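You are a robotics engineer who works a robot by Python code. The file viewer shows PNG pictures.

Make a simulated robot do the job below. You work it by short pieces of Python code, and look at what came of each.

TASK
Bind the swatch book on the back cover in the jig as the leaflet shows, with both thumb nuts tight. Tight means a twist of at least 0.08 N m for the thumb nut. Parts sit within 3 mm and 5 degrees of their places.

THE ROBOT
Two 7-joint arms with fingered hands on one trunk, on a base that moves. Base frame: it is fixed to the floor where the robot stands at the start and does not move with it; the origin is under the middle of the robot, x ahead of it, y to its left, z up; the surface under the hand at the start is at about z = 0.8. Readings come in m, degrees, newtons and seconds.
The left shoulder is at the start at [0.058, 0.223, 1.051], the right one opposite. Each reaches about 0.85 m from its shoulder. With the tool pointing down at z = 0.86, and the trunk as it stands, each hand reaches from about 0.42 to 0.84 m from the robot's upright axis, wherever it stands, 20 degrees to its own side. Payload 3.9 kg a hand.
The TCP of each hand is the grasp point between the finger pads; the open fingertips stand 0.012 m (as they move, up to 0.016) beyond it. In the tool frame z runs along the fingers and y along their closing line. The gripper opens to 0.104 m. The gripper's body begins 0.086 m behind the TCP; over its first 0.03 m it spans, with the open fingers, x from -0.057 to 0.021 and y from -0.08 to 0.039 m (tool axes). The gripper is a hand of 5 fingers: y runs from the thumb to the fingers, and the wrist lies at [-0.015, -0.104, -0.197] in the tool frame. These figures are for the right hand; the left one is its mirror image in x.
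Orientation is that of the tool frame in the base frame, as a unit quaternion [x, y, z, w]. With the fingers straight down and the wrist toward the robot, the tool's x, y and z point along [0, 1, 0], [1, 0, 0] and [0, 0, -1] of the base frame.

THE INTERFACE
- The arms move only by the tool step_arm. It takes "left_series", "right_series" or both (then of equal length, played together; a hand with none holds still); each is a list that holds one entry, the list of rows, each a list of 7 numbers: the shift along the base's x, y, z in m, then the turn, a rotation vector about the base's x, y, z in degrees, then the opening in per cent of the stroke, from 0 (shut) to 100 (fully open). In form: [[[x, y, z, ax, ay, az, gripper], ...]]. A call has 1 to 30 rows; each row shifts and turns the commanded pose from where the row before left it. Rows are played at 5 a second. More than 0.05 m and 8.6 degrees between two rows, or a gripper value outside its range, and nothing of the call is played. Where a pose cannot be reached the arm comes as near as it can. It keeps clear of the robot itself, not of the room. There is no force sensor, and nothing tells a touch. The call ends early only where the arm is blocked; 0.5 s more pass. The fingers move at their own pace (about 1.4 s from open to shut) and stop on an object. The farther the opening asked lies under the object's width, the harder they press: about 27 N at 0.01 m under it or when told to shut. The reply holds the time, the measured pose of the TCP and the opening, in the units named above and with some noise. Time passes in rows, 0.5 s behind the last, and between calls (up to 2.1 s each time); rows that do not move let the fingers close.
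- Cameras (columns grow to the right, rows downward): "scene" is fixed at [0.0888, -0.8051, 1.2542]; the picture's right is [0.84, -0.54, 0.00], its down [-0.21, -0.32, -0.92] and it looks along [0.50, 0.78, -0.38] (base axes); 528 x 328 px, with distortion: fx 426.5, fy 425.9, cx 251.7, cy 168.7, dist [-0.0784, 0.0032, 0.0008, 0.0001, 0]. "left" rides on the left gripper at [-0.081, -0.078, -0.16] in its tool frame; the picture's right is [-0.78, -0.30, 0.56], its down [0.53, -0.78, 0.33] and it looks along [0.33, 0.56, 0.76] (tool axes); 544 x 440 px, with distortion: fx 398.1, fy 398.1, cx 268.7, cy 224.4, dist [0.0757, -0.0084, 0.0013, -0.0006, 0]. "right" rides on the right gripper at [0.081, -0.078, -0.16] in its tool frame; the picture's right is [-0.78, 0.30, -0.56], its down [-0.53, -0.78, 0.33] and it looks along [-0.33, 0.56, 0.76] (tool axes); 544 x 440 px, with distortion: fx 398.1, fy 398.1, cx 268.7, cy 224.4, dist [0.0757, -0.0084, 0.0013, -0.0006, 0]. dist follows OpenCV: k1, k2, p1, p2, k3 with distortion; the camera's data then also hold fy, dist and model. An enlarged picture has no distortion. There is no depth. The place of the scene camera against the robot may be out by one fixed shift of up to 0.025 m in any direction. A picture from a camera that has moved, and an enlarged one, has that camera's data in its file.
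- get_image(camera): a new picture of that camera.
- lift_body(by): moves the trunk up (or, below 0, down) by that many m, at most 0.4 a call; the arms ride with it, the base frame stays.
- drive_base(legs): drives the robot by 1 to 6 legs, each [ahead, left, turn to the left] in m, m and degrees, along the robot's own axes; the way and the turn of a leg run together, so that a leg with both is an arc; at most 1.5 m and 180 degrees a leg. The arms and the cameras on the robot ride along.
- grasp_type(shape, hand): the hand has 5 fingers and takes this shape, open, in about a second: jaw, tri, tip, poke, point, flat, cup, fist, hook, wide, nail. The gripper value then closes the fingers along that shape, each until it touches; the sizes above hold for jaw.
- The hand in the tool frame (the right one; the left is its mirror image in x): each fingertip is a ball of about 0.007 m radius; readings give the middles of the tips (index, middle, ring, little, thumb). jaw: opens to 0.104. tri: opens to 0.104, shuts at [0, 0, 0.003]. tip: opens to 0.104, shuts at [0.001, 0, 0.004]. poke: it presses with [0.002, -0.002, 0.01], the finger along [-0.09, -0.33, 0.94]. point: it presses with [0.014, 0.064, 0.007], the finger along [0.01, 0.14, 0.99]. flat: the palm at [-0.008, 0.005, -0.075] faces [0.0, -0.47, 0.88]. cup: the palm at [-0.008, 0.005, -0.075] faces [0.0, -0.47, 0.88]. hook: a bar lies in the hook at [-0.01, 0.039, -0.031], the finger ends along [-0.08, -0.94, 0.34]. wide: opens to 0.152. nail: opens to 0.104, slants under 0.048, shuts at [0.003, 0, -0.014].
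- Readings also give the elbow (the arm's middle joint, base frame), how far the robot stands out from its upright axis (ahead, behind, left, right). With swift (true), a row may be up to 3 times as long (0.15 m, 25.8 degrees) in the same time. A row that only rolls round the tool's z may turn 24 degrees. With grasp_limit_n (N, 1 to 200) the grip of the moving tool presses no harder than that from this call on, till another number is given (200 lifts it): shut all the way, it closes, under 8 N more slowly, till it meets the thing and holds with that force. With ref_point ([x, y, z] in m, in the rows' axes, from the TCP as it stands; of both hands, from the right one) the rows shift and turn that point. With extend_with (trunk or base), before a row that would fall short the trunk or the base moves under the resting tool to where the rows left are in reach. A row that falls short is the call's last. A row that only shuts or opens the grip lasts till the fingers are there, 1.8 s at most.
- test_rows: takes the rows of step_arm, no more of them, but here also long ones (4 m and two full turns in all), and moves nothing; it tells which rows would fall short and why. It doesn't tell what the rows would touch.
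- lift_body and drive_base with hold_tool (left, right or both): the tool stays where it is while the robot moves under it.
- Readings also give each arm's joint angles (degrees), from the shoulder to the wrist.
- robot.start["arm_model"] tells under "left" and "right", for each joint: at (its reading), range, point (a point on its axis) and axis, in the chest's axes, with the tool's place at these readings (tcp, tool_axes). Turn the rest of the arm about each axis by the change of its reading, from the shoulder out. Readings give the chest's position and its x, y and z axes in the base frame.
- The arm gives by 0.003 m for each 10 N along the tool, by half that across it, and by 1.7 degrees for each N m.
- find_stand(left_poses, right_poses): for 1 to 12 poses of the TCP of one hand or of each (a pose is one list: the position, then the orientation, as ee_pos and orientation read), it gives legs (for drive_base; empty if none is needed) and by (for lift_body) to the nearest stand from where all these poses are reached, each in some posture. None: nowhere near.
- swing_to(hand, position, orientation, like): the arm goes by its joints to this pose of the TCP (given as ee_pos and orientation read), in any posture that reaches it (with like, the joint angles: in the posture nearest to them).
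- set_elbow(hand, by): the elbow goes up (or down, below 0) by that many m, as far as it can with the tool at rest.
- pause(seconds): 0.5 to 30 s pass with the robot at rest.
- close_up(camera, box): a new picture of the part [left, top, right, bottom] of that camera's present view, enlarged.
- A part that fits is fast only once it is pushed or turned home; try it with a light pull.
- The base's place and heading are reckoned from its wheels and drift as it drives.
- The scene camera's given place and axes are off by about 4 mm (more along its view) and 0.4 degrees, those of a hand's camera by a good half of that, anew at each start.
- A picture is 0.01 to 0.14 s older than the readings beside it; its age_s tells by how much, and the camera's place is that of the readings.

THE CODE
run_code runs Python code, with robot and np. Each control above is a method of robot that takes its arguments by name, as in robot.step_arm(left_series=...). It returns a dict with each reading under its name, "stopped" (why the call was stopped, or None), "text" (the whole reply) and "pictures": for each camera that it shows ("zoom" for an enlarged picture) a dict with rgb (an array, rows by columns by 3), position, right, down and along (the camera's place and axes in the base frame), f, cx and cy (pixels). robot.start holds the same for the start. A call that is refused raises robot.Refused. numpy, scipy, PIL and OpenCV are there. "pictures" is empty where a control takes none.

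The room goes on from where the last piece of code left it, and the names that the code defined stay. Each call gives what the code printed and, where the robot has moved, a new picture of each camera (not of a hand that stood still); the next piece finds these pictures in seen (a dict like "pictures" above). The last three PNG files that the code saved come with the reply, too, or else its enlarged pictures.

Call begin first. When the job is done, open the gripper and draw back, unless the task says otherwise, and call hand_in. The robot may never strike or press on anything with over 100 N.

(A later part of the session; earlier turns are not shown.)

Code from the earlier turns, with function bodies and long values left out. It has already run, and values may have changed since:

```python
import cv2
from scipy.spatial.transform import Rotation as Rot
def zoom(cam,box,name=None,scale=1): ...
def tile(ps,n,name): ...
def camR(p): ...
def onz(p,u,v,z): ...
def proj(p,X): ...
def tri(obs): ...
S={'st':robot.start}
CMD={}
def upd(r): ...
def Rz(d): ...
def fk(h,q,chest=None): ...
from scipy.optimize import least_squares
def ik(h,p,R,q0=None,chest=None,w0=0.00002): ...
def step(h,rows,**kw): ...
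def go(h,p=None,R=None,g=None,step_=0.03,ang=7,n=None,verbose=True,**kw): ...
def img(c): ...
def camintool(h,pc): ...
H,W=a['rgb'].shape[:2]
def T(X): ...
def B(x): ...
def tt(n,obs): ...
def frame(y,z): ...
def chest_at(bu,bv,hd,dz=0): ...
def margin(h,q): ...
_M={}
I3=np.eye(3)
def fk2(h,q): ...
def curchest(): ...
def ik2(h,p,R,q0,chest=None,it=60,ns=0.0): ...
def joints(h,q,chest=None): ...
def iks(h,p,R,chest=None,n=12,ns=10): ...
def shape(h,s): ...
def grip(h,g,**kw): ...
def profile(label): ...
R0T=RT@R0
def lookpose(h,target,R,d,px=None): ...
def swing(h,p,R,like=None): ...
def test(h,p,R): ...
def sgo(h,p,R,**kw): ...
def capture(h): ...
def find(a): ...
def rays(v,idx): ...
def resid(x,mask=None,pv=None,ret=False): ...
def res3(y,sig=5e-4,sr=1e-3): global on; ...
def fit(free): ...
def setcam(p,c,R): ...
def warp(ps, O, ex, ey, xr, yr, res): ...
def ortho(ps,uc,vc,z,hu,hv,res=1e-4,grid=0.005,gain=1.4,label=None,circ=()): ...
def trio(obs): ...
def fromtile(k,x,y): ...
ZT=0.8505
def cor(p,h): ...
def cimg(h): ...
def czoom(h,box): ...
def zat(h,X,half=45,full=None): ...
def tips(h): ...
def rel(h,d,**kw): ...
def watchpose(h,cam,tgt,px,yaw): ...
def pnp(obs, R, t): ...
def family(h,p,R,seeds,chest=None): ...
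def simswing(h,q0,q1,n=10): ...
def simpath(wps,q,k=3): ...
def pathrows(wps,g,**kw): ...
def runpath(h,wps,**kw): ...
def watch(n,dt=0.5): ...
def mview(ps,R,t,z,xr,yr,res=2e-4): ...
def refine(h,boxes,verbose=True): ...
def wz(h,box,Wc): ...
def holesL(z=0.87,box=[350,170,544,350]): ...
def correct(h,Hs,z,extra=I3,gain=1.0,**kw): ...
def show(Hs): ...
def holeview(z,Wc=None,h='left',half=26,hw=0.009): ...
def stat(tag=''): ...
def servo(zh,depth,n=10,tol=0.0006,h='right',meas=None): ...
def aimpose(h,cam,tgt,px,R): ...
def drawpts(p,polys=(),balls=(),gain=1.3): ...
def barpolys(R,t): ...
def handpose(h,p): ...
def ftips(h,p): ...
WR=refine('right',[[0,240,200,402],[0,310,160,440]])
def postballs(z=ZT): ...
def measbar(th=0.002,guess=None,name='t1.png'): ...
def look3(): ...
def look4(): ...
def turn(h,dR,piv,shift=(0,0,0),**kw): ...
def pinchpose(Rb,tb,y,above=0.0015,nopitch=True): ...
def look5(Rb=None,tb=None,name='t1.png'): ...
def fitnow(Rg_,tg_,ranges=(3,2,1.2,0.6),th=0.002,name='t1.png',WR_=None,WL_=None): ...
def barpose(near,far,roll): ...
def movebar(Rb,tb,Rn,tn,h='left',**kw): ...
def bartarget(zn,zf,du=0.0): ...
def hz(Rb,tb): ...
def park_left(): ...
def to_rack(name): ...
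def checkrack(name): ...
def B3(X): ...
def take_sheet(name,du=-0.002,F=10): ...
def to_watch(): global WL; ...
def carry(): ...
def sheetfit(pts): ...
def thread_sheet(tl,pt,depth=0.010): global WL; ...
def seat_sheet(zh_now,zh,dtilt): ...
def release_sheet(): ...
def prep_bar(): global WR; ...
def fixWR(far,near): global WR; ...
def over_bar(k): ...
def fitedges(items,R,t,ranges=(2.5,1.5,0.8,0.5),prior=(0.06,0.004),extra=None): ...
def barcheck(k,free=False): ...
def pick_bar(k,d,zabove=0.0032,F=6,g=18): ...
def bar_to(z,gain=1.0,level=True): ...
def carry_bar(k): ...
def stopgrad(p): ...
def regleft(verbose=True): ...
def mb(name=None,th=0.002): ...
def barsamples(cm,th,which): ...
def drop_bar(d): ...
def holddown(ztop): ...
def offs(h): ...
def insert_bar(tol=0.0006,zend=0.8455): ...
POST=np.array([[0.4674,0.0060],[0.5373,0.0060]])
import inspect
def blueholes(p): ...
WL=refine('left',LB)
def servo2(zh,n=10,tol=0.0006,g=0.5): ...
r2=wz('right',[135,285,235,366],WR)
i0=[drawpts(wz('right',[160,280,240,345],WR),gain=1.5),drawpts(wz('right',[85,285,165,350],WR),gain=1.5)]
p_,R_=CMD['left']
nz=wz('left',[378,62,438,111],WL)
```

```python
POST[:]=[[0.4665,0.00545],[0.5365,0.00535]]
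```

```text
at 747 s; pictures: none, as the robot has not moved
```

```python
nA_r=wz('right',[10,230,60,270],WR);nB_r=wz('right',[138,353,188,393],WR)
sA=czoom('scene',[286,215,326,240]);sB=czoom('scene',[250,176,290,201])
# nut A top rim centre: top view (268,221), right view (1 side) 
XA,e=tri([(nz,268,221),(nA_r,803-W,292),(sA,262,617-H)]);print(T(XA),e)
XB,e=tri([(nB_r,1335-2*W,268),(sB,812-W,585-H)]);print(T(XB),e)
pts=[(291,120),(344,136),(375,177),(378,228),(355,276),(304,312),(246,322),(193,305),(161,262),(159,210),(186,163),(234,131)]
P=np.array([T(onz(nz,*q,XA[2])) for q in pts]);cA=P.mean(0);print(cA,(np.linalg.norm(P-cA,axis=1)*1e3).round(2),np.degrees(np.arctan2(*(P-cA)[:,1::-1].T)).round(0))
print(_M['left']['rg'].T)
q0=np.array(S['st']['left_joint angles'])
for nm,X in [('near',[*POST[0],0.853]),('far',[*POST[1],0.853]),('A',[cA[0],cA[1],0.812]),('B',[T(XB)[0],T(XB)[1],0.812])]:
    print(nm)
    for yaw in (90,60,30,0,-30,-60,-90,-120):
        q,e=ik2('left',B(X),Rz(yaw)@R0T,q0,ns=3.0,it=120);print('  ',yaw,q.round(0),round(e,4))
```

```text
[ 0.6431 -0.0389  0.7998] [0.0015, 0.0094, 0.0087]
[0.6444 0.1864 0.7988] [0.0108, 0.0108]
[ 0.6415 -0.039   0.7998] [9.1  9.19 9.15 9.25 9.41 9.3  9.25 9.31 9.34 9.47 9.36 9.11] [ -44.  -75. -105. -135. -162.  167.  137.  106.   74.   44.   16.  -13.]
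[[ -66.  -23. -147.    2. -164. -115. -172.]
 [ 170.  147.  147.  144.  164.  115.  172.]]
near
   90 [ 102.    3. -112.   64.   86. -105.  148.] 0.0
   60 [ 100.   13. -106.   83.   68.  -99.  130.] 0.0
   30 [ 94.  23. -97.  96.  52. -91. 105.] 0.0
   0 [ 86.  33. -87. 102.  46. -77.  74.] 0.0
   -30 [ 81.  38. -79.  99.  58. -62.  35.] 0.0
   -60 [ 78.  37. -73.  89.  83. -59. -13.] 0.0
   -90 [ 77.  30. -67.  72. 100. -74. -54.] 0.0
   -120 [ 83.  19. -72.  52. 109. -92. -87.] 0.0
far
   90 [  92.   -8.  -96.   31.   63. -107.  126.] 0.0
   60 [ 94.   7. -99.  61.  59. -97. 115.] 0.0
   30 [ 91.  18. -92.  77.  49. -86.  93.] 0.0
   0 [ 85.  26. -84.  84.  48. -71.  63.] 0.0
   -30 [ 81.  30. -77.  80.  64. -59.  22.] 0.0
   -60 [ 79.  27. -69.  67.  87. -62. -27.] 0.0
   -90 [ 82.  16. -64.  43.  99. -80. -69.] 0.0
   -120 [  91.   -3.  -67.    2.  100. -100. -113.] 0.0212
A
   90 [ 89. -11. -94.  22.  56. -98. 123.] 0.0854
   60 [ 87. -11. -94.  22.  50. -83.  99.] 0.0438
   30 [ 86. -14. -82.  11.  44. -63.  66.] 0.0038
   0 [ 83.   1. -79.  35.  51. -56.  41.] 0.0
   -30 [ 83.   2. -71.  26.  73. -49.  -9.] 0.0
   -60 [ 82.   4. -72.  25.  96. -56. -50.] 0.0296
   -90 [ 86.  -5. -66.   2. 103. -76. -90.] 0.078
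   -120 [  88.   -6.  -70.    2.  103.  -91. -113.] 0.1152
B
   90 [ 88.   6. -92.  22.  52. -90. 108.] 0.0455
   60 [ 86.   1. -80.   7.  43. -69.  76.] 0.0022
   30 [ 83.  21. -80.  43.  46. -64.  60.] 0.0
   0 [ 81.  27. -74.  45.  62. -52.  21.] 0.0
   -30 [ 82.  20. -61.  22.  85. -55. -38.] 0.0
   -60 [ 86.  13. -63.   2. 101. -71. -81.] 0.045
   -90 [  87.   14.  -66.    4.  105.  -85. -103.] 0.0833
   -120 [  89.   13.  -71.    6.  102.  -95. -126.] 0.1094
at 747 s; pictures: 1797_zoom.png, 1798_zoom.png, 1799_zoom.png
```

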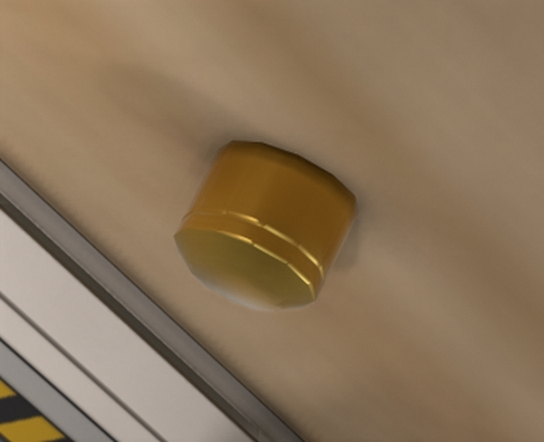

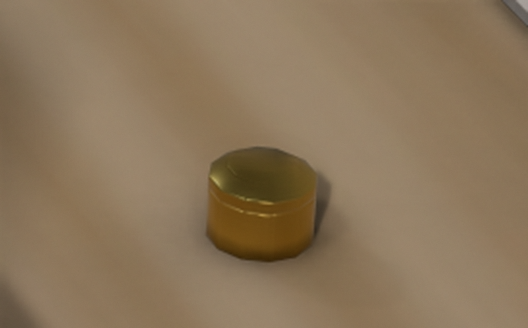

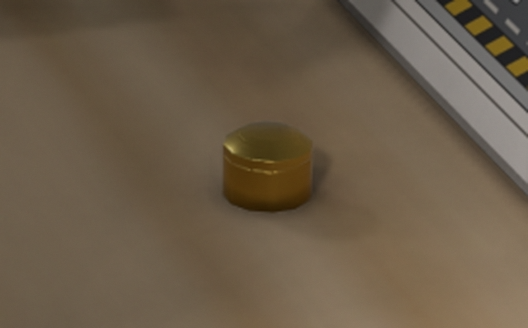

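```python
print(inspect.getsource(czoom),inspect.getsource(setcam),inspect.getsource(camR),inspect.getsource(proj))
XA,e=tri([(nz,268,221),(nA_r,803-W,292)]);print(T(XA),e)
P=np.array([T(onz(nz,*q,XA[2])) for q in pts]);cA=P.mean(0);print(cA,(np.linalg.norm(P-cA,axis=1)*1e3).round(2))
print('B',T(onz(nB_r,1335-2*W,268,XA[2])))
sP=czoom('scene',[205,195,265,232])
print(proj(sP,B([*POST[0],ZT])),proj(sP,B([*POST[1],ZT])))
tile([drawpts(sP,[],postballs(),gain=1.5)],1,'t1.png')
```

```text
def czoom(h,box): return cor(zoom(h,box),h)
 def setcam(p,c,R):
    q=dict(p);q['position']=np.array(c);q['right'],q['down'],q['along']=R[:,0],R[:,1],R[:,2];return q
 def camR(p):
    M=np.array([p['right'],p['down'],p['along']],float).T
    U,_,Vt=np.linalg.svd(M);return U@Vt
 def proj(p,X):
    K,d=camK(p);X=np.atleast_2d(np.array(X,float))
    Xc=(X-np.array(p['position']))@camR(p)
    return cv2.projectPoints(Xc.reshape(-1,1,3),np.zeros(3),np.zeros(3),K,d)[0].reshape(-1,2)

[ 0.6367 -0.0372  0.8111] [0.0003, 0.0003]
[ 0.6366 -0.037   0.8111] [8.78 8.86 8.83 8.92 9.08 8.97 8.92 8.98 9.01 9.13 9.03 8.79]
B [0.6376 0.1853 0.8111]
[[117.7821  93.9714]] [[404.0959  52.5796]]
at 747 s; pictures: t1.png
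```

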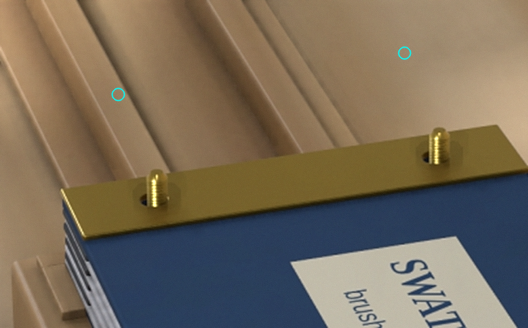

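```python
NUT={'A':np.array([0.6366,-0.0371]),'B':np.array([0.6376,0.1853])};ZN=0.8113
obs=[(sP,B([*POST[0],ZT]),(156,171)),(sP,B([*POST[1],ZT]),(440,129)),(sA,B([*NUT['A'],ZN]),(262,175)),(sB,B([*NUT['B'],ZN]),(268,143)),
     (sP,B([0.4462,0.018,0.8428]),(63,188)),(sP,B([0.4462,-0.0058,0.8428]),(83,235)),(sP,B([0.5562,0.018,0.8428]),(503,126))]
c0,R0_=np.array(sP['position']),camR(sP)
def f(x):
    Wc=(c0+x[:3],Rot.from_rotvec(x[3:]).as_matrix()@R0_)
    return np.r_[np.concatenate([proj(setcam(p_,*Wc),X)[0]-uv for p_,X,uv in obs]),x[:3]/0.02,x[3:]/0.02]
s_=least_squares(f,np.zeros(6),x_scale=1e-3);print(s_.x.round(4),s_.fun.round(1));WS=(c0+s_.x[:3],Rot.from_rotvec(s_.x[3:]).as_matrix()@R0_)
def zatW(h,X,Wc,half=45):
    f=setcam(img(h),*Wc);c=proj(f,X)[0];hh,ww=f['rgb'].shape[:2];hy=half*hh/ww
    x=np.clip(c[0],half,ww-half);y=np.clip(c[1],hy,hh-hy)
    return wz(h,[x-half,y-hy,x+half,y+hy],Wc)
def nutpolys(R,t,r=0.0089,h=0.0113):
    a=np.radians(np.arange(0,360,15));ring=np.c_[r*np.cos(a),r*np.sin(a),0*a]
    return [ring@R.T+t,(ring+[0,0,h])@R.T+t]
shape('left','tri')
grip('left',34,grasp_limit_n=200)
sgo('left',B([0.60,0.02,0.93]),R0T)
sgo('left',B([*NUT['A'],0.88]),R0T)
go('left',B([NUT['A'][0]-0.001,NUT['A'][1],0.835]),R0T,step_=0.012);upd(robot.pause(seconds=0.5))
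def nutview(X,name='t1.png',R=I3):
    l=zat('left',X+[0,0,0.006],half=70);ft=ftips('left',l)[[0,1,4]]
    ims=[l,zatW('scene',X+[0,0,0.012],WS,35),zatW('right',X+[0,0,0.012],WR,45)]
    tile([drawpts(x,nutpolys(R,X),[(y,0.007) for y in ft],gain=1.5) for x in ims],3,name)
    print('hand',T(handpose('left',l)[0]),'cmd',T(CMD['left'][0]),'tips',T(ft).round(4).tolist(),'open',S['st']['left_opening']);return ims
ims=nutview(B([*NUT['A'],0.80]))
```

```text
[-0.0101  0.0037  0.0136  0.0046 -0.008  -0.    ] [ 1.1  0.1  0.4  1.   0.5  0.4  0.4  0.2 -1.5  0.   1.5  0.1 -2.7 -2.  -0.5  0.2  0.7  0.2 -0.4 -0. ]
left at [ 0.5853 -0.1344  0.9331] err [0.0006 0.0016 0.0031] [ 0.2  0.3 -0.4] open 0.0332 q [95.9, 21.0, -85.2, 65.2, 61.5, -68.6, 48.1]
left at [ 0.6064 -0.1991  0.8827] err [0.0011 0.0015 0.0027] [ 0.1  0.2 -0.4] open 0.0332 q [91.5, 5.7, -85.2, 43.2, 59.5, -61.4, 43.5]
left at [ 0.6054 -0.1969  0.8378] err [0.0011 0.0034 0.0028] [ 0.1  0.2 -0.4] open 0.0332 q [87.5, 5.3, -87.2, 41.7, 57.9, -56.8, 44.9]
hand [ 0.636  -0.0331  0.8385] cmd [ 0.6356 -0.0371  0.835 ] tips [[0.6611, -0.0417, 0.8342], [0.6603, -0.0243, 0.8341], [0.6102, -0.0332, 0.8363]] open 0.0332
at 755 s; pictures: scene, left, t1.png
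```

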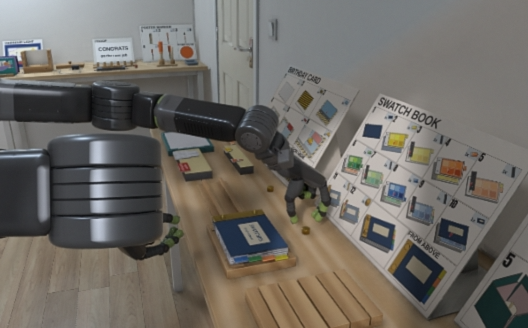

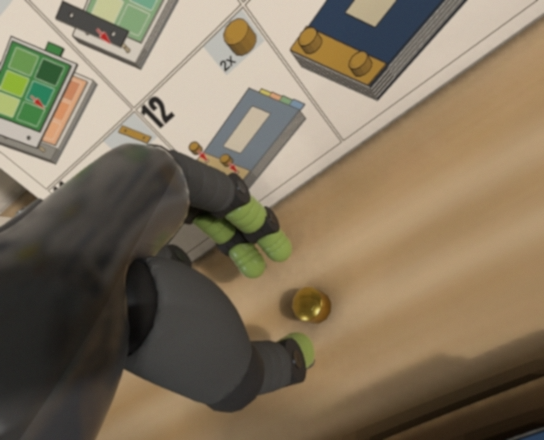

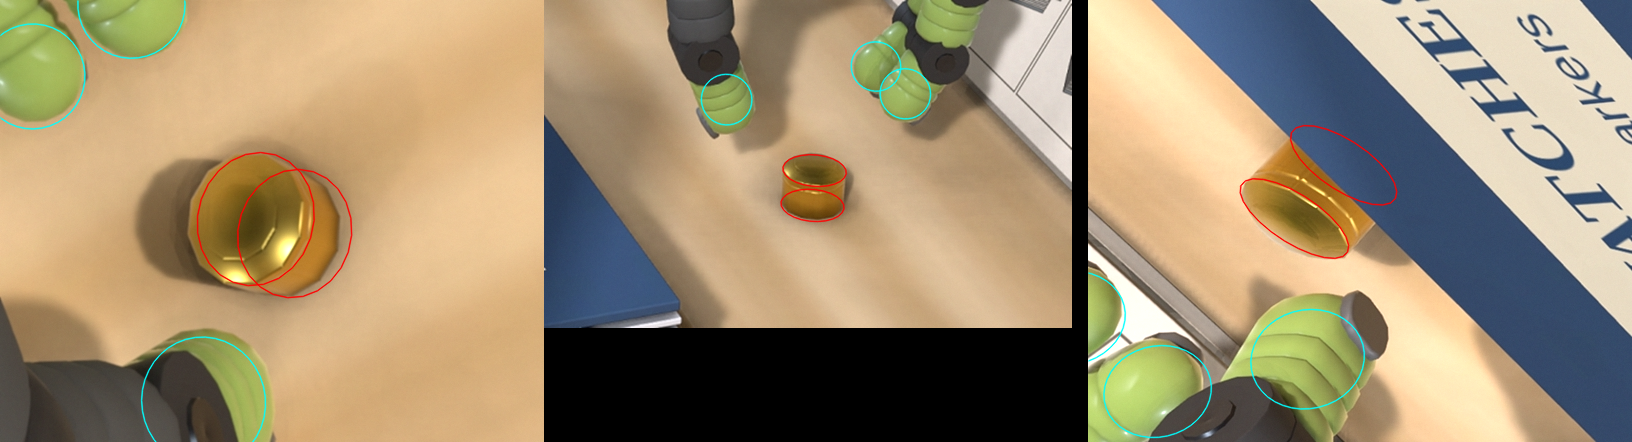

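```python
rel('left',[0,-0.003,-0.008],step_=0.004,verbose=False)
rel('left',[0,0,-0.0135],g=28,step_=0.004);upd(robot.pause(seconds=0.5))
ims=nutview(B([*NUT['A'],0.80]))
tile([drawpts(zatW('scene',B([*NUT['A'],0.81]),WS,22),gain=1.6)],1,'t2.png')
```

```text
left at [ 0.6039 -0.2024  0.8175] err [0.0003 0.0008 0.004 ] [ 0.1  0.2 -0.4] open 0.0289 q [85.6, 3.8, -87.3, 39.1, 56.9, -54.8, 44.8]
hand [ 0.6355 -0.0387  0.8176] cmd [ 0.6356 -0.0401  0.8135] tips [[0.6566, -0.0472, 0.814], [0.6589, -0.0303, 0.8135], [0.6118, -0.038, 0.815]] open 0.0289
at 757 s; pictures: scene, left, t1.png, t2.png
```

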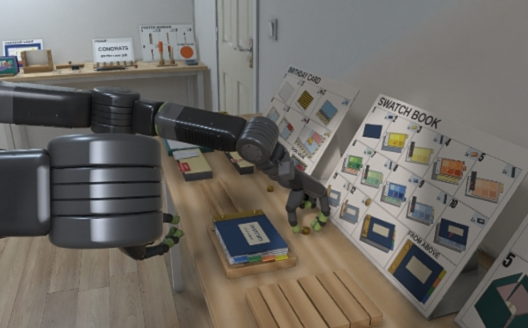

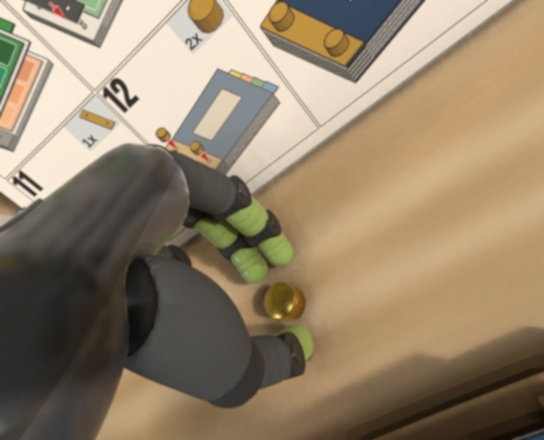

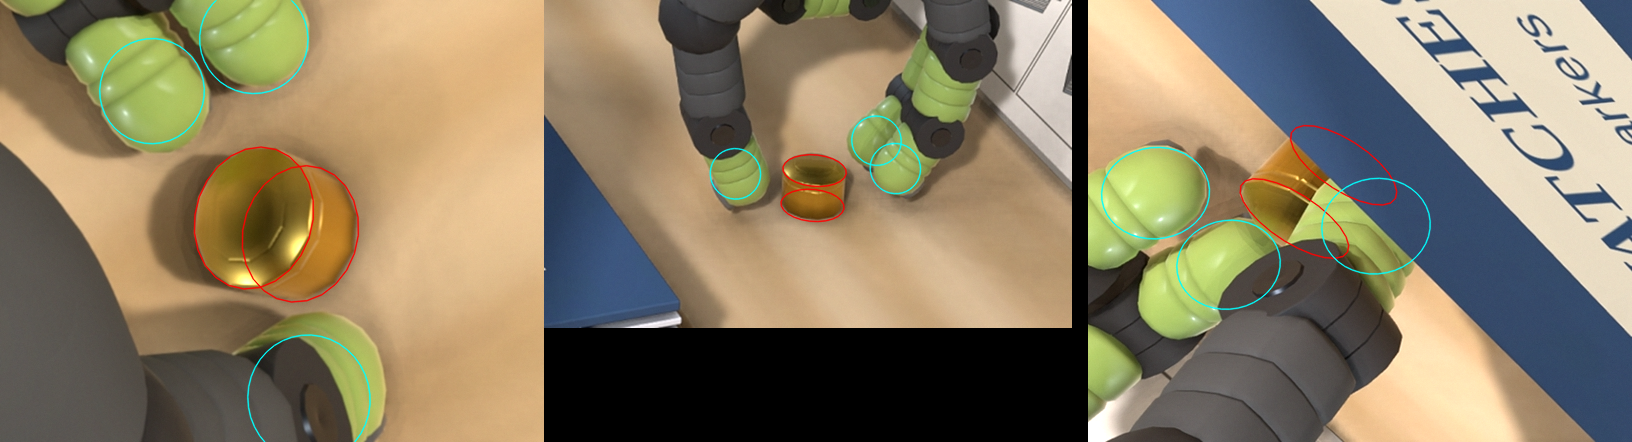

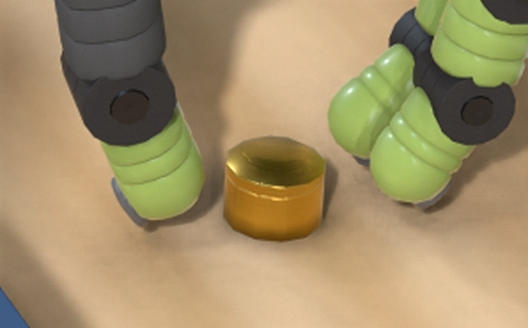

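```python
rel('left',[0,0.0011,-0.004],n=4);upd(robot.pause(seconds=0.5))
ims=nutview(B([*NUT['A'],0.80]))
tile([drawpts(zatW('scene',B([*NUT['A'],0.81]),WS,22),gain=1.6)],1,'t2.png')
```

```text
left at [ 0.6045 -0.2004  0.8135] err [0.0007 0.0018 0.004 ] [ 0.1  0.2 -0.4] open 0.0289 q [85.2, 3.7, -87.3, 38.6, 56.7, -54.4, 44.7]
hand [ 0.6361 -0.0377  0.814 ] cmd [ 0.6356 -0.039   0.8095] tips [[0.6572, -0.0462, 0.8104], [0.6595, -0.0293, 0.8098], [0.6124, -0.0369, 0.8114]] open 0.0289
at 759 s; pictures: scene, left, t1.png, t2.png
```

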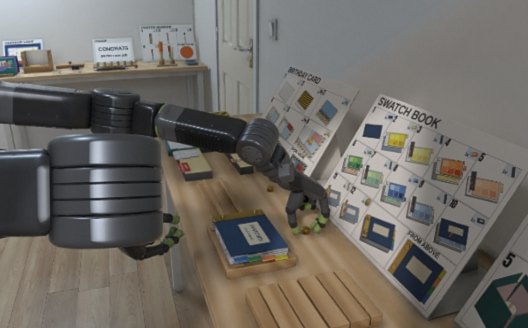

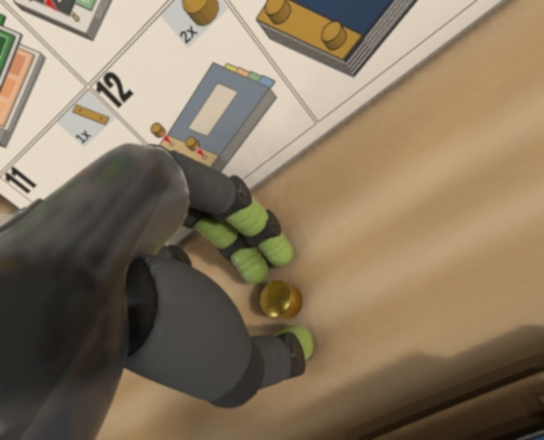

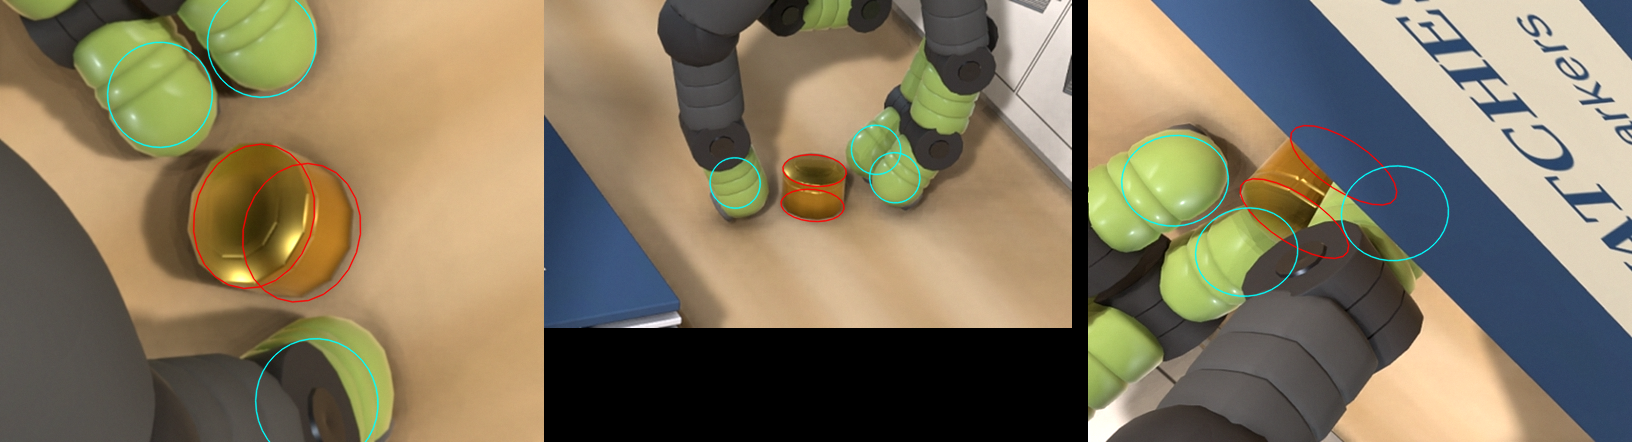

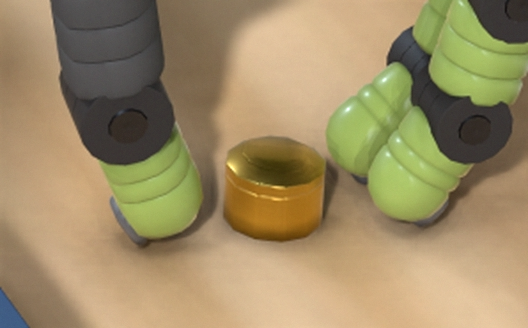

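```python
grip('left',20,grasp_limit_n=7);grip('left',10);r=upd(robot.pause(seconds=1.0));print(r['left_opening'],r['left_fingertips'])
i1=drawpts(zatW('scene',B([*NUT['A'],0.81]),WS,22),gain=1.6)
rel('left',[0,0,0.006],step_=0.002,verbose=False);r=upd(robot.pause(seconds=1.0));print(r['left_opening'],r['left_fingertips'])
ims=nutview(B([*NUT['A'],0.806]))
tile([i1,drawpts(zatW('scene',B([*NUT['A'],0.81]),WS,22),gain=1.6)],2,'t2.png')
```

```text
0.0127 [[-0.0094, 0.0117, 0.0025], [0.0085, 0.0127, 0.0037], [0.0254, -0.0056, -0.0633], [0.0379, -0.0056, -0.0693], [-0.0005, -0.014, 0.0025]]
0.0127 [[-0.0076, 0.0118, 0.0028], [0.0091, 0.0127, 0.0041], [0.0251, -0.0039, -0.0657], [0.0366, -0.0051, -0.0694], [-0.0011, -0.014, 0.0033]]
hand [ 0.6363 -0.0372  0.8196] cmd [ 0.6356 -0.039   0.8155] tips [[0.6481, -0.0448, 0.8167], [0.649, -0.0281, 0.8155], [0.6223, -0.0382, 0.8164]] open 0.0127
at 765 s; pictures: scene, left, t1.png, t2.png
```

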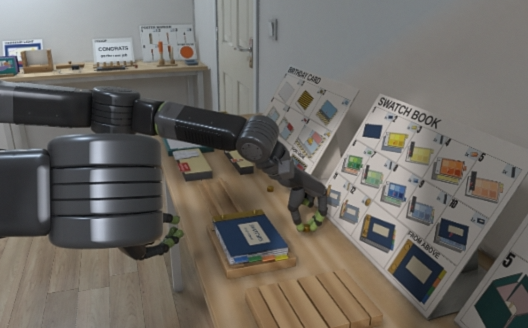

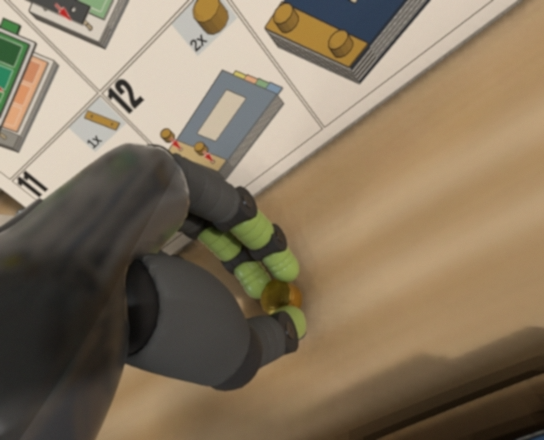

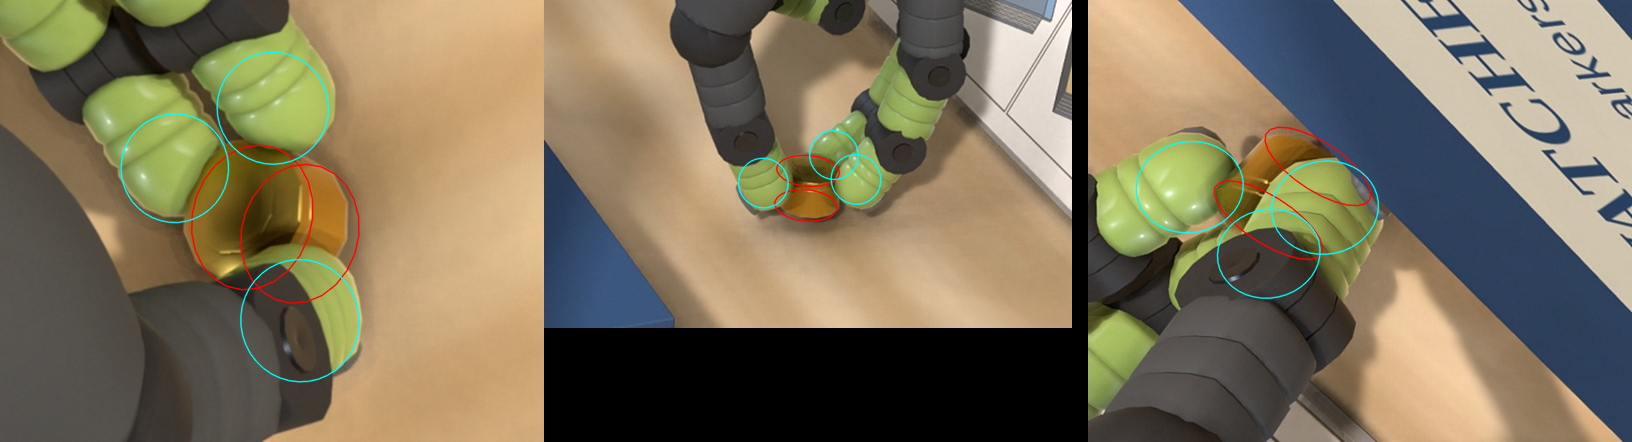

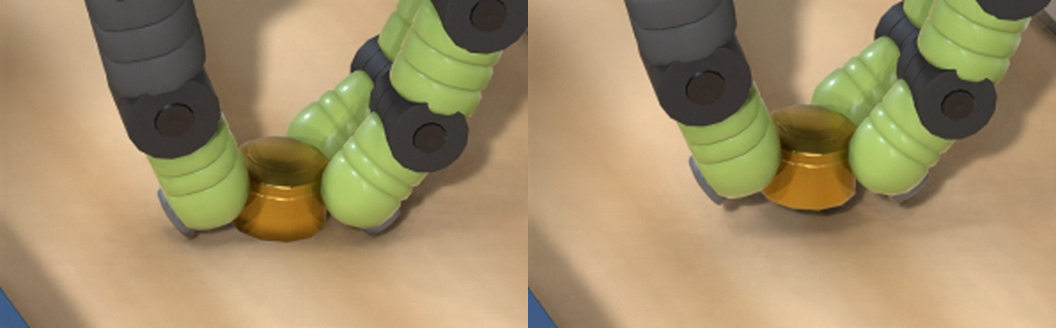

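```python
print(T(WR[0]),T(WS[0]))
p_,R_=CMD['left'];go('left',np.r_[p_[:2],0.885],R_,step_=0.01,verbose=False)
Rn=Rz(-20)@R0T
sgo('left',B([POST[1][0]-0.0005,POST[1][1]-0.001,0.885]),Rn,step_=0.015)
go('left',B([POST[1][0]-0.0005,POST[1][1]-0.001,0.872]),Rn,step_=0.005);upd(robot.pause(seconds=0.5))
def postpolys(k):
    a=np.radians(np.arange(0,360,15));ring=np.c_[np.cos(a),np.sin(a),0*a]
    return [B([*POST[k],ZT])+0.0014*ring,B([*POST[k],0.8428])+0.0025*ring]
def views(k,z=0.853):
    X=B([*POST[k],z]);return [zat('left',X,half=60),zatW('scene',X,WS,20),zatW('right',X,WR,40)]
def nview(k,R,t,name='t1.png'):
    vs=views(k)
    tile([drawpts(x,nutpolys(R,t)+postpolys(k),gain=1.6) for x in vs]+[drawpts(x,gain=1.6) for x in vs],3,name);return vs
l=cimg('left');hp,hR=handpose('left',l);print(T(hp),S['st']['left_opening'])
vs=nview(1,I3,hp+[0,0,-0.0135])
```

```text
[ 0.2653 -0.196   0.981 ] [ 0.2834 -0.7537  1.2678]
left at [ 0.518  -0.1328  0.8876] err [-0.0009  0.0017  0.0026] [ 0.4  0.2 -0.2] open 0.0124 q [89.8, 30.4, -84.9, 83.2, 63.1, -61.2, 37.8]
left at [ 0.5193 -0.1334  0.8755] err [0.0004 0.0011 0.0035] [ 0.4  0.2 -0.2] open 0.0119 q [88.5, 30.4, -85.2, 83.1, 62.0, -60.2, 38.2]
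[0.5361 0.0064 0.8751] 0.0115
at 771 s; pictures: scene, left, t1.png
```

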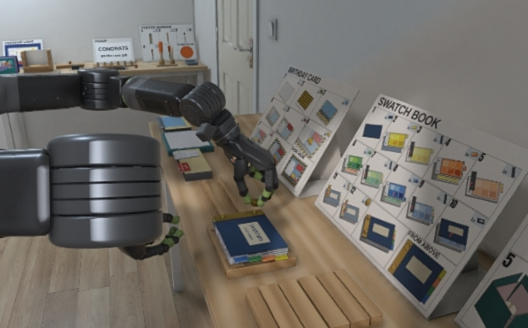

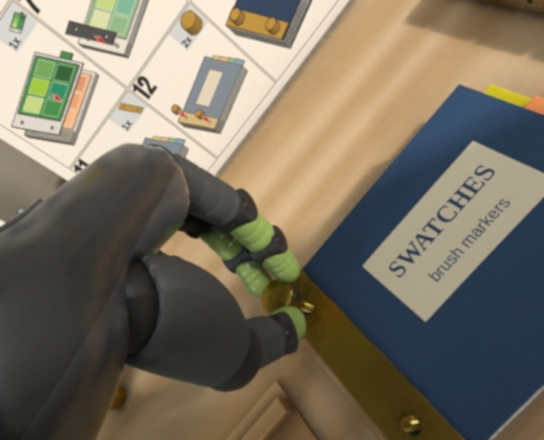

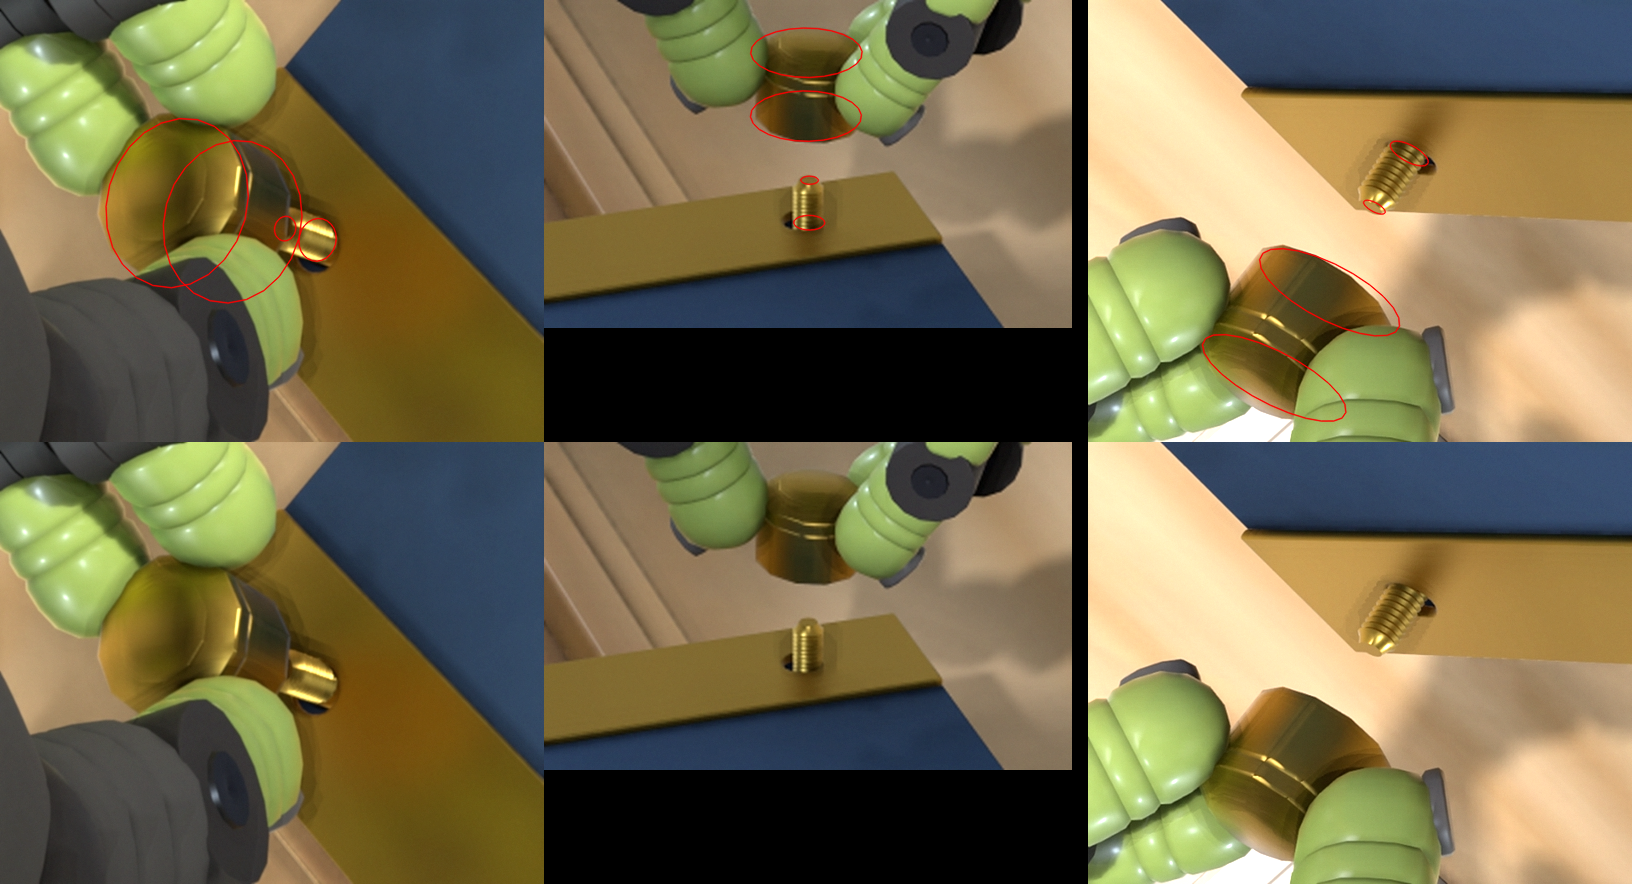

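```python
def greenmask(p):
    if '_g' not in p:
        f=cv2.GaussianBlur(p['rgb'],(0,0),1.0).astype(np.float32)
        g=(f[...,1]>f[...,0]*1.04)&(f[...,1]>f[...,2]*1.25)&(f[...,1]>45)
        g=cv2.morphologyEx(g.astype(np.uint8),cv2.MORPH_OPEN,np.ones((9,9),np.uint8))
        k=(np.abs(f[...,0]-f[...,2])<8)&(f.max(2)<90)
        k=cv2.morphologyEx(k.astype(np.uint8),cv2.MORPH_OPEN,np.ones((21,21),np.uint8))
        p['_g']=cv2.dilate(g|k,np.ones((13,13),np.uint8))
    return p['_g']
def nutsamples(p,R,t,r=0.00885,h=0.0113,bottom=True):
    def fn(cm):
        a0=np.arctan2(cm[1],cm[0]);out=[]
        for a in a0+np.radians(np.arange(-80,81,8)):
            if bottom: out.append((np.array([r*np.cos(a),r*np.sin(a),0.0001]),np.array([-np.sin(a),np.cos(a),0])))
        for a in a0+np.radians(np.arange(-80,81,10)):
            out.append((np.array([r*np.cos(a),r*np.sin(a),h]),np.array([-np.sin(a),np.cos(a),0])))
        if cm[2]>np.hypot(cm[0],cm[1]):
            for a in a0+np.radians(np.arange(100,261,8)):
                out.append((np.array([r*np.cos(a),r*np.sin(a),h]),np.array([-np.sin(a),np.cos(a),0])))
        for sgn in(-1,1):
            a=a0+sgn*np.arccos(r/np.hypot(cm[0],cm[1]))
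            for z in np.arange(0.0007,h,0.001): out.append((np.array([r*np.cos(a),r*np.sin(a),z]),np.array([0,0,1.])))
        uv=np.round(proj(p,np.array([o[0] for o in out])@R.T+t)).astype(int);g=greenmask(p);hh,ww=g.shape
        o2=[o for o,(x,y) in zip(out,uv) if 0<=x<ww and 0<=y<hh and not g[y,x]]
        return o2 or out[:2]
    return fn
NS={}
def regpost(l,k):
    return l
def fitnut(k,name='t1.png',use=(1,2),rng=(1.5,0.8,0.5),pr=0.03):
    vs=views(k);hp,hR=handpose('left',vs[0]);G=NS['G'];R,t=hR@G[0],hp+hR@G[1]
    for rg in rng:
        R,t,e=fitedges([(vs[i],nutsamples(vs[i],R,t)) for i in use],R,t,ranges=(rg,),prior=(pr,0.003))
    NS['R'],NS['t']=R,t;NS['G']=(hR.T@R,hR.T@(t-hp));ax=T(R[:,2]);tt=T(t)
    print('fit',e,'err',((tt[:2]-POST[k])*1e3).round(2),'zbot',tt[2].round(4),'lean(u,v)',np.degrees(ax[:2]).round(1),'in hand',(NS['G'][1]*1e3).round(1),'open',S['st']['left_opening'])
    if name: tile([drawpts(x,nutpolys(R,t)+postpolys(k),gain=1.6) for x in vs]+[drawpts(x,gain=1.6) for x in vs],3,name)
    return tt
NS['G']=(hR.T,hR.T@np.array([0,0,-0.0135]))
tt=fitnut(1);print(S['st']['left_fingertips'])
```

```text
fit (55, 0.058) err [0.35 1.05] zbot 0.8618 lean(u,v) [ 1.7 -4.7] in hand [ 0.2  0.8 13.3] open 0.0115
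[[-0.0087, 0.0119, 0.0043], [0.0087, 0.0131, 0.0045], [0.0246, -0.0043, -0.065], [0.037, -0.0058, -0.0691], [0.0, -0.0136, 0.0033]]
at 771 s; pictures: t1.png
```

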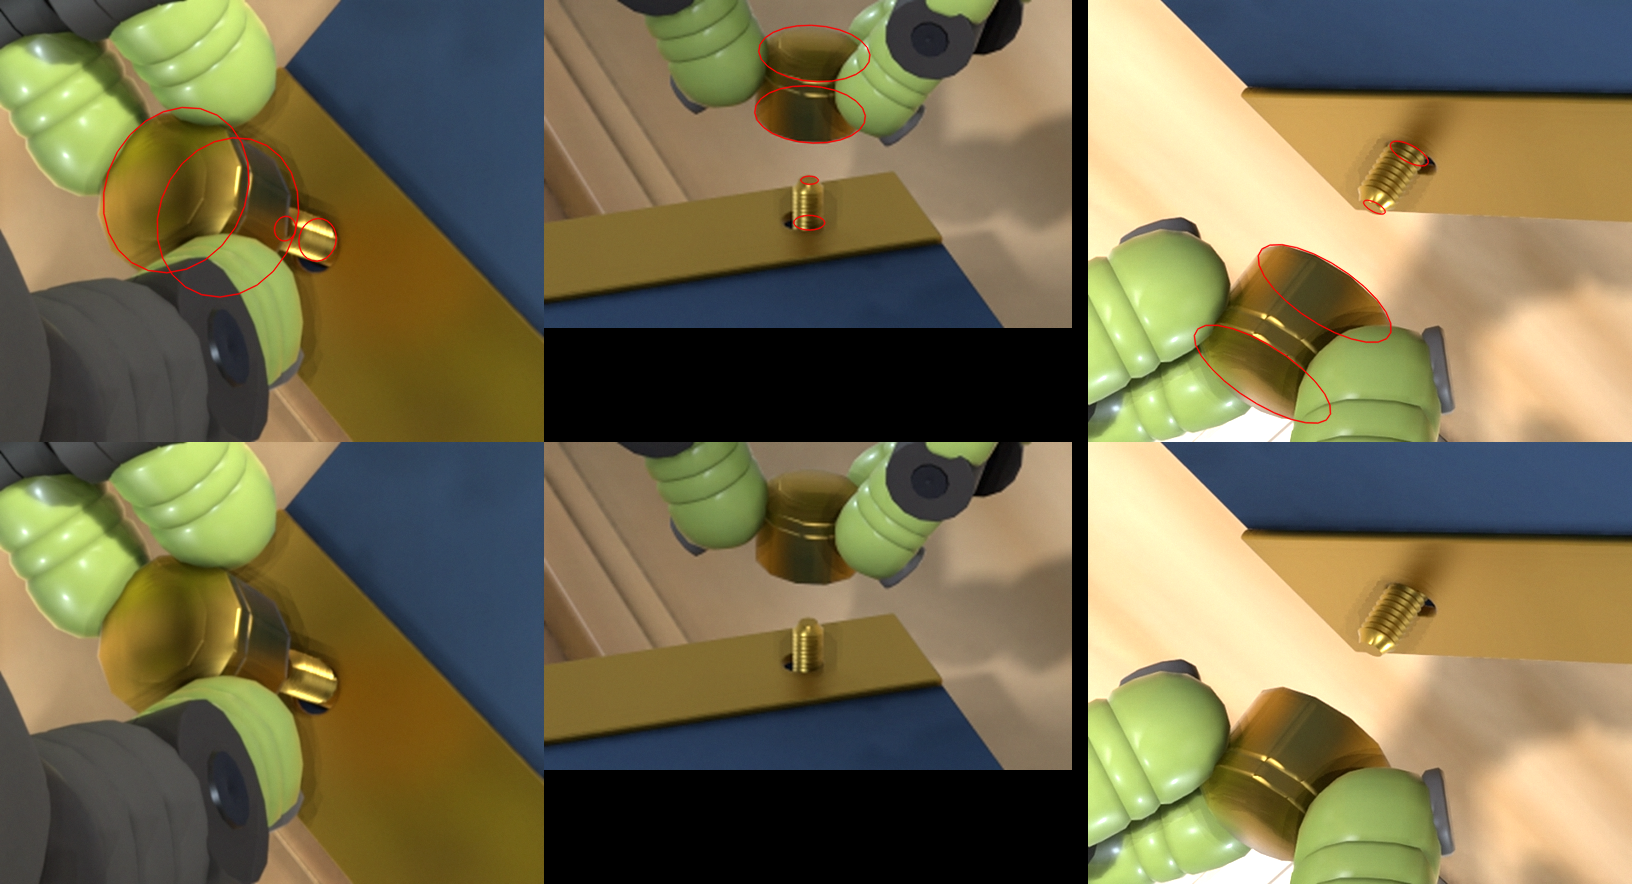

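```python
def normwarp(p,c=(0.028,0.178),s=2600,n=500):
    xs=(np.arange(n)-n/2)/s+c[0];ys=(np.arange(n)-n/2)/s+c[1];X,Y=np.meshgrid(xs,ys)
    return cv2.remap(p['rgb'],(X*p['f']+p['cx']).astype(np.float32),(Y*p['f']+p['cy']).astype(np.float32),cv2.INTER_CUBIC)
l=czoom('left',[235,255,325,335])
A_=normwarp(ims[0]);B_=normwarp(l)
def gr(im,g):
    im=np.clip(im*g,0,255).astype(np.uint8).copy()
    for i in range(0,500,50): cv2.line(im,(i,0),(i,500),(255,0,0),1);cv2.line(im,(0,i),(500,i),(255,0,0),1)
    return im
tile([gr(A_,1.3),gr(B_,1.8),drawpts(zatW('right',NS['t']+[0,0,0.006],WR,22),gain=1.7),drawpts(zatW('scene',NS['t']+[0,0,0.006],WS,14),gain=2.0)],2,'t1.png')
```

```text
at 771 s; pictures: t1.png
```

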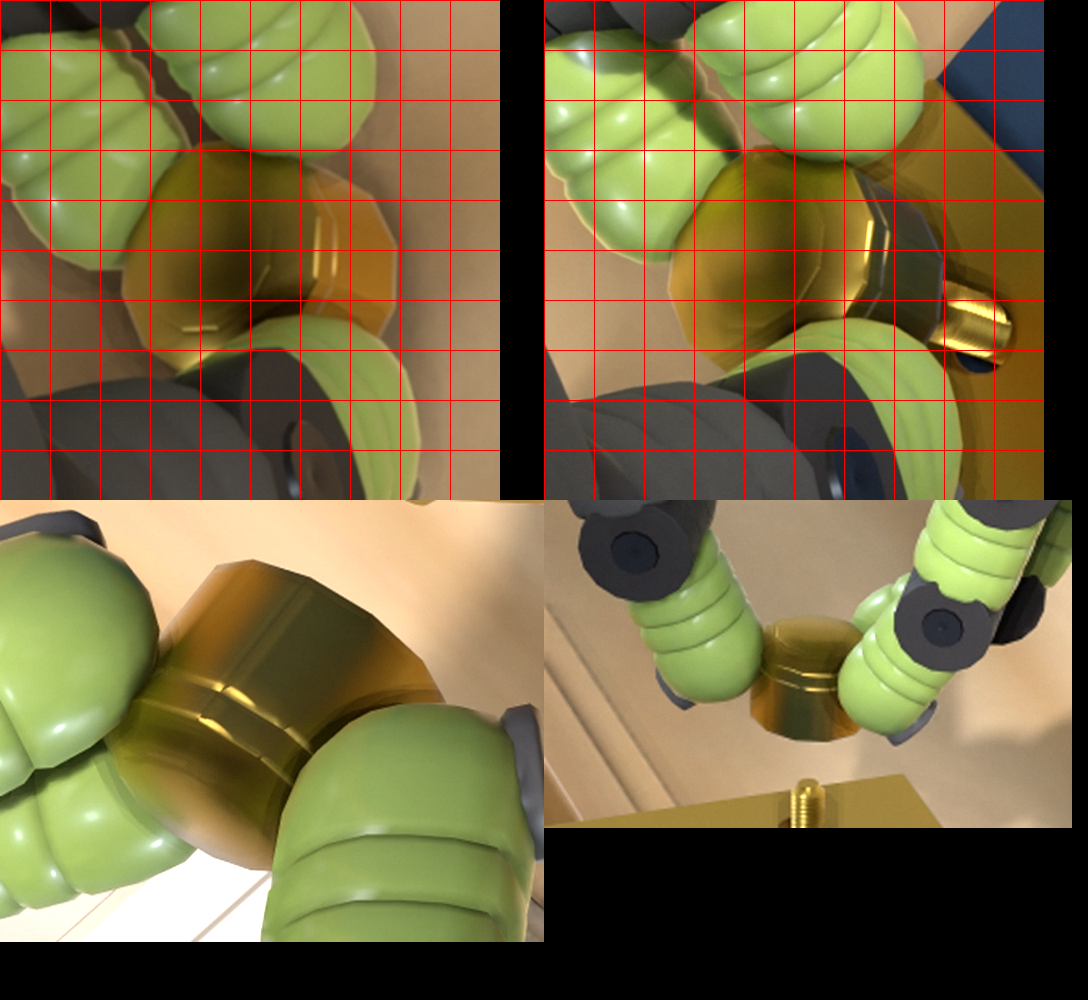

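```python
def nutsamples(p,R,t,r=0.00885,h=0.0113,bottom=True):
    def fn(cm):
        a0=np.arctan2(cm[1],cm[0]);out=[]
        for a in a0+np.radians(np.arange(-80,81,6)):
            out.append((np.array([r*np.cos(a),r*np.sin(a),0.0001]),np.array([-np.sin(a),np.cos(a),0])))
        if cm[2]>np.hypot(cm[0],cm[1]):
            for a in a0+np.radians(np.arange(100,261,8)):
                out.append((np.array([r*np.cos(a),r*np.sin(a),h]),np.array([-np.sin(a),np.cos(a),0])))
        for sgn in(-1,1):
            a=a0+sgn*np.arccos(r/np.hypot(cm[0],cm[1]))
            for z in np.arange(0.0005,h-0.002,0.0007): out.append((np.array([r*np.cos(a),r*np.sin(a),z]),np.array([0,0,1.])))
        uv=np.round(proj(p,np.array([o[0] for o in out])@R.T+t)).astype(int);g=greenmask(p);hh,ww=g.shape
        o2=[o for o,(x,y) in zip(out,uv) if 0<=x<ww and 0<=y<hh and not g[y,x]]
        return o2 or out[:2]
    return fn
NS['G']=(hR.T,hR.T@np.array([0,0,-0.0135]))
tt=fitnut(1,None,pr=0.004)
def nut_to(k,z,g=1.0):
    tt=T(NS['t']);e=(POST[k]-tt[:2])*g;rel('left',[e[0],e[1],z-tt[2]],step_=0.003,verbose=False);upd(robot.pause(seconds=0.5))
nut_to(1,0.8535,0.8);tt=fitnut(1,pr=0.004)
```

```text
fit (52, 0.132) err [ 0.36 -0.21] zbot 0.8619 lean(u,v) [ 0.1 -0.2] in hand [-1.   1.2 13.2] open 0.0115
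fit (54, 0.163) err [0.31 0.03] zbot 0.8536 lean(u,v) [ 0.2 -0.3] in hand [-0.5  1.2 13.5] open 0.0132
at 773 s; pictures: scene, left, t1.png
```

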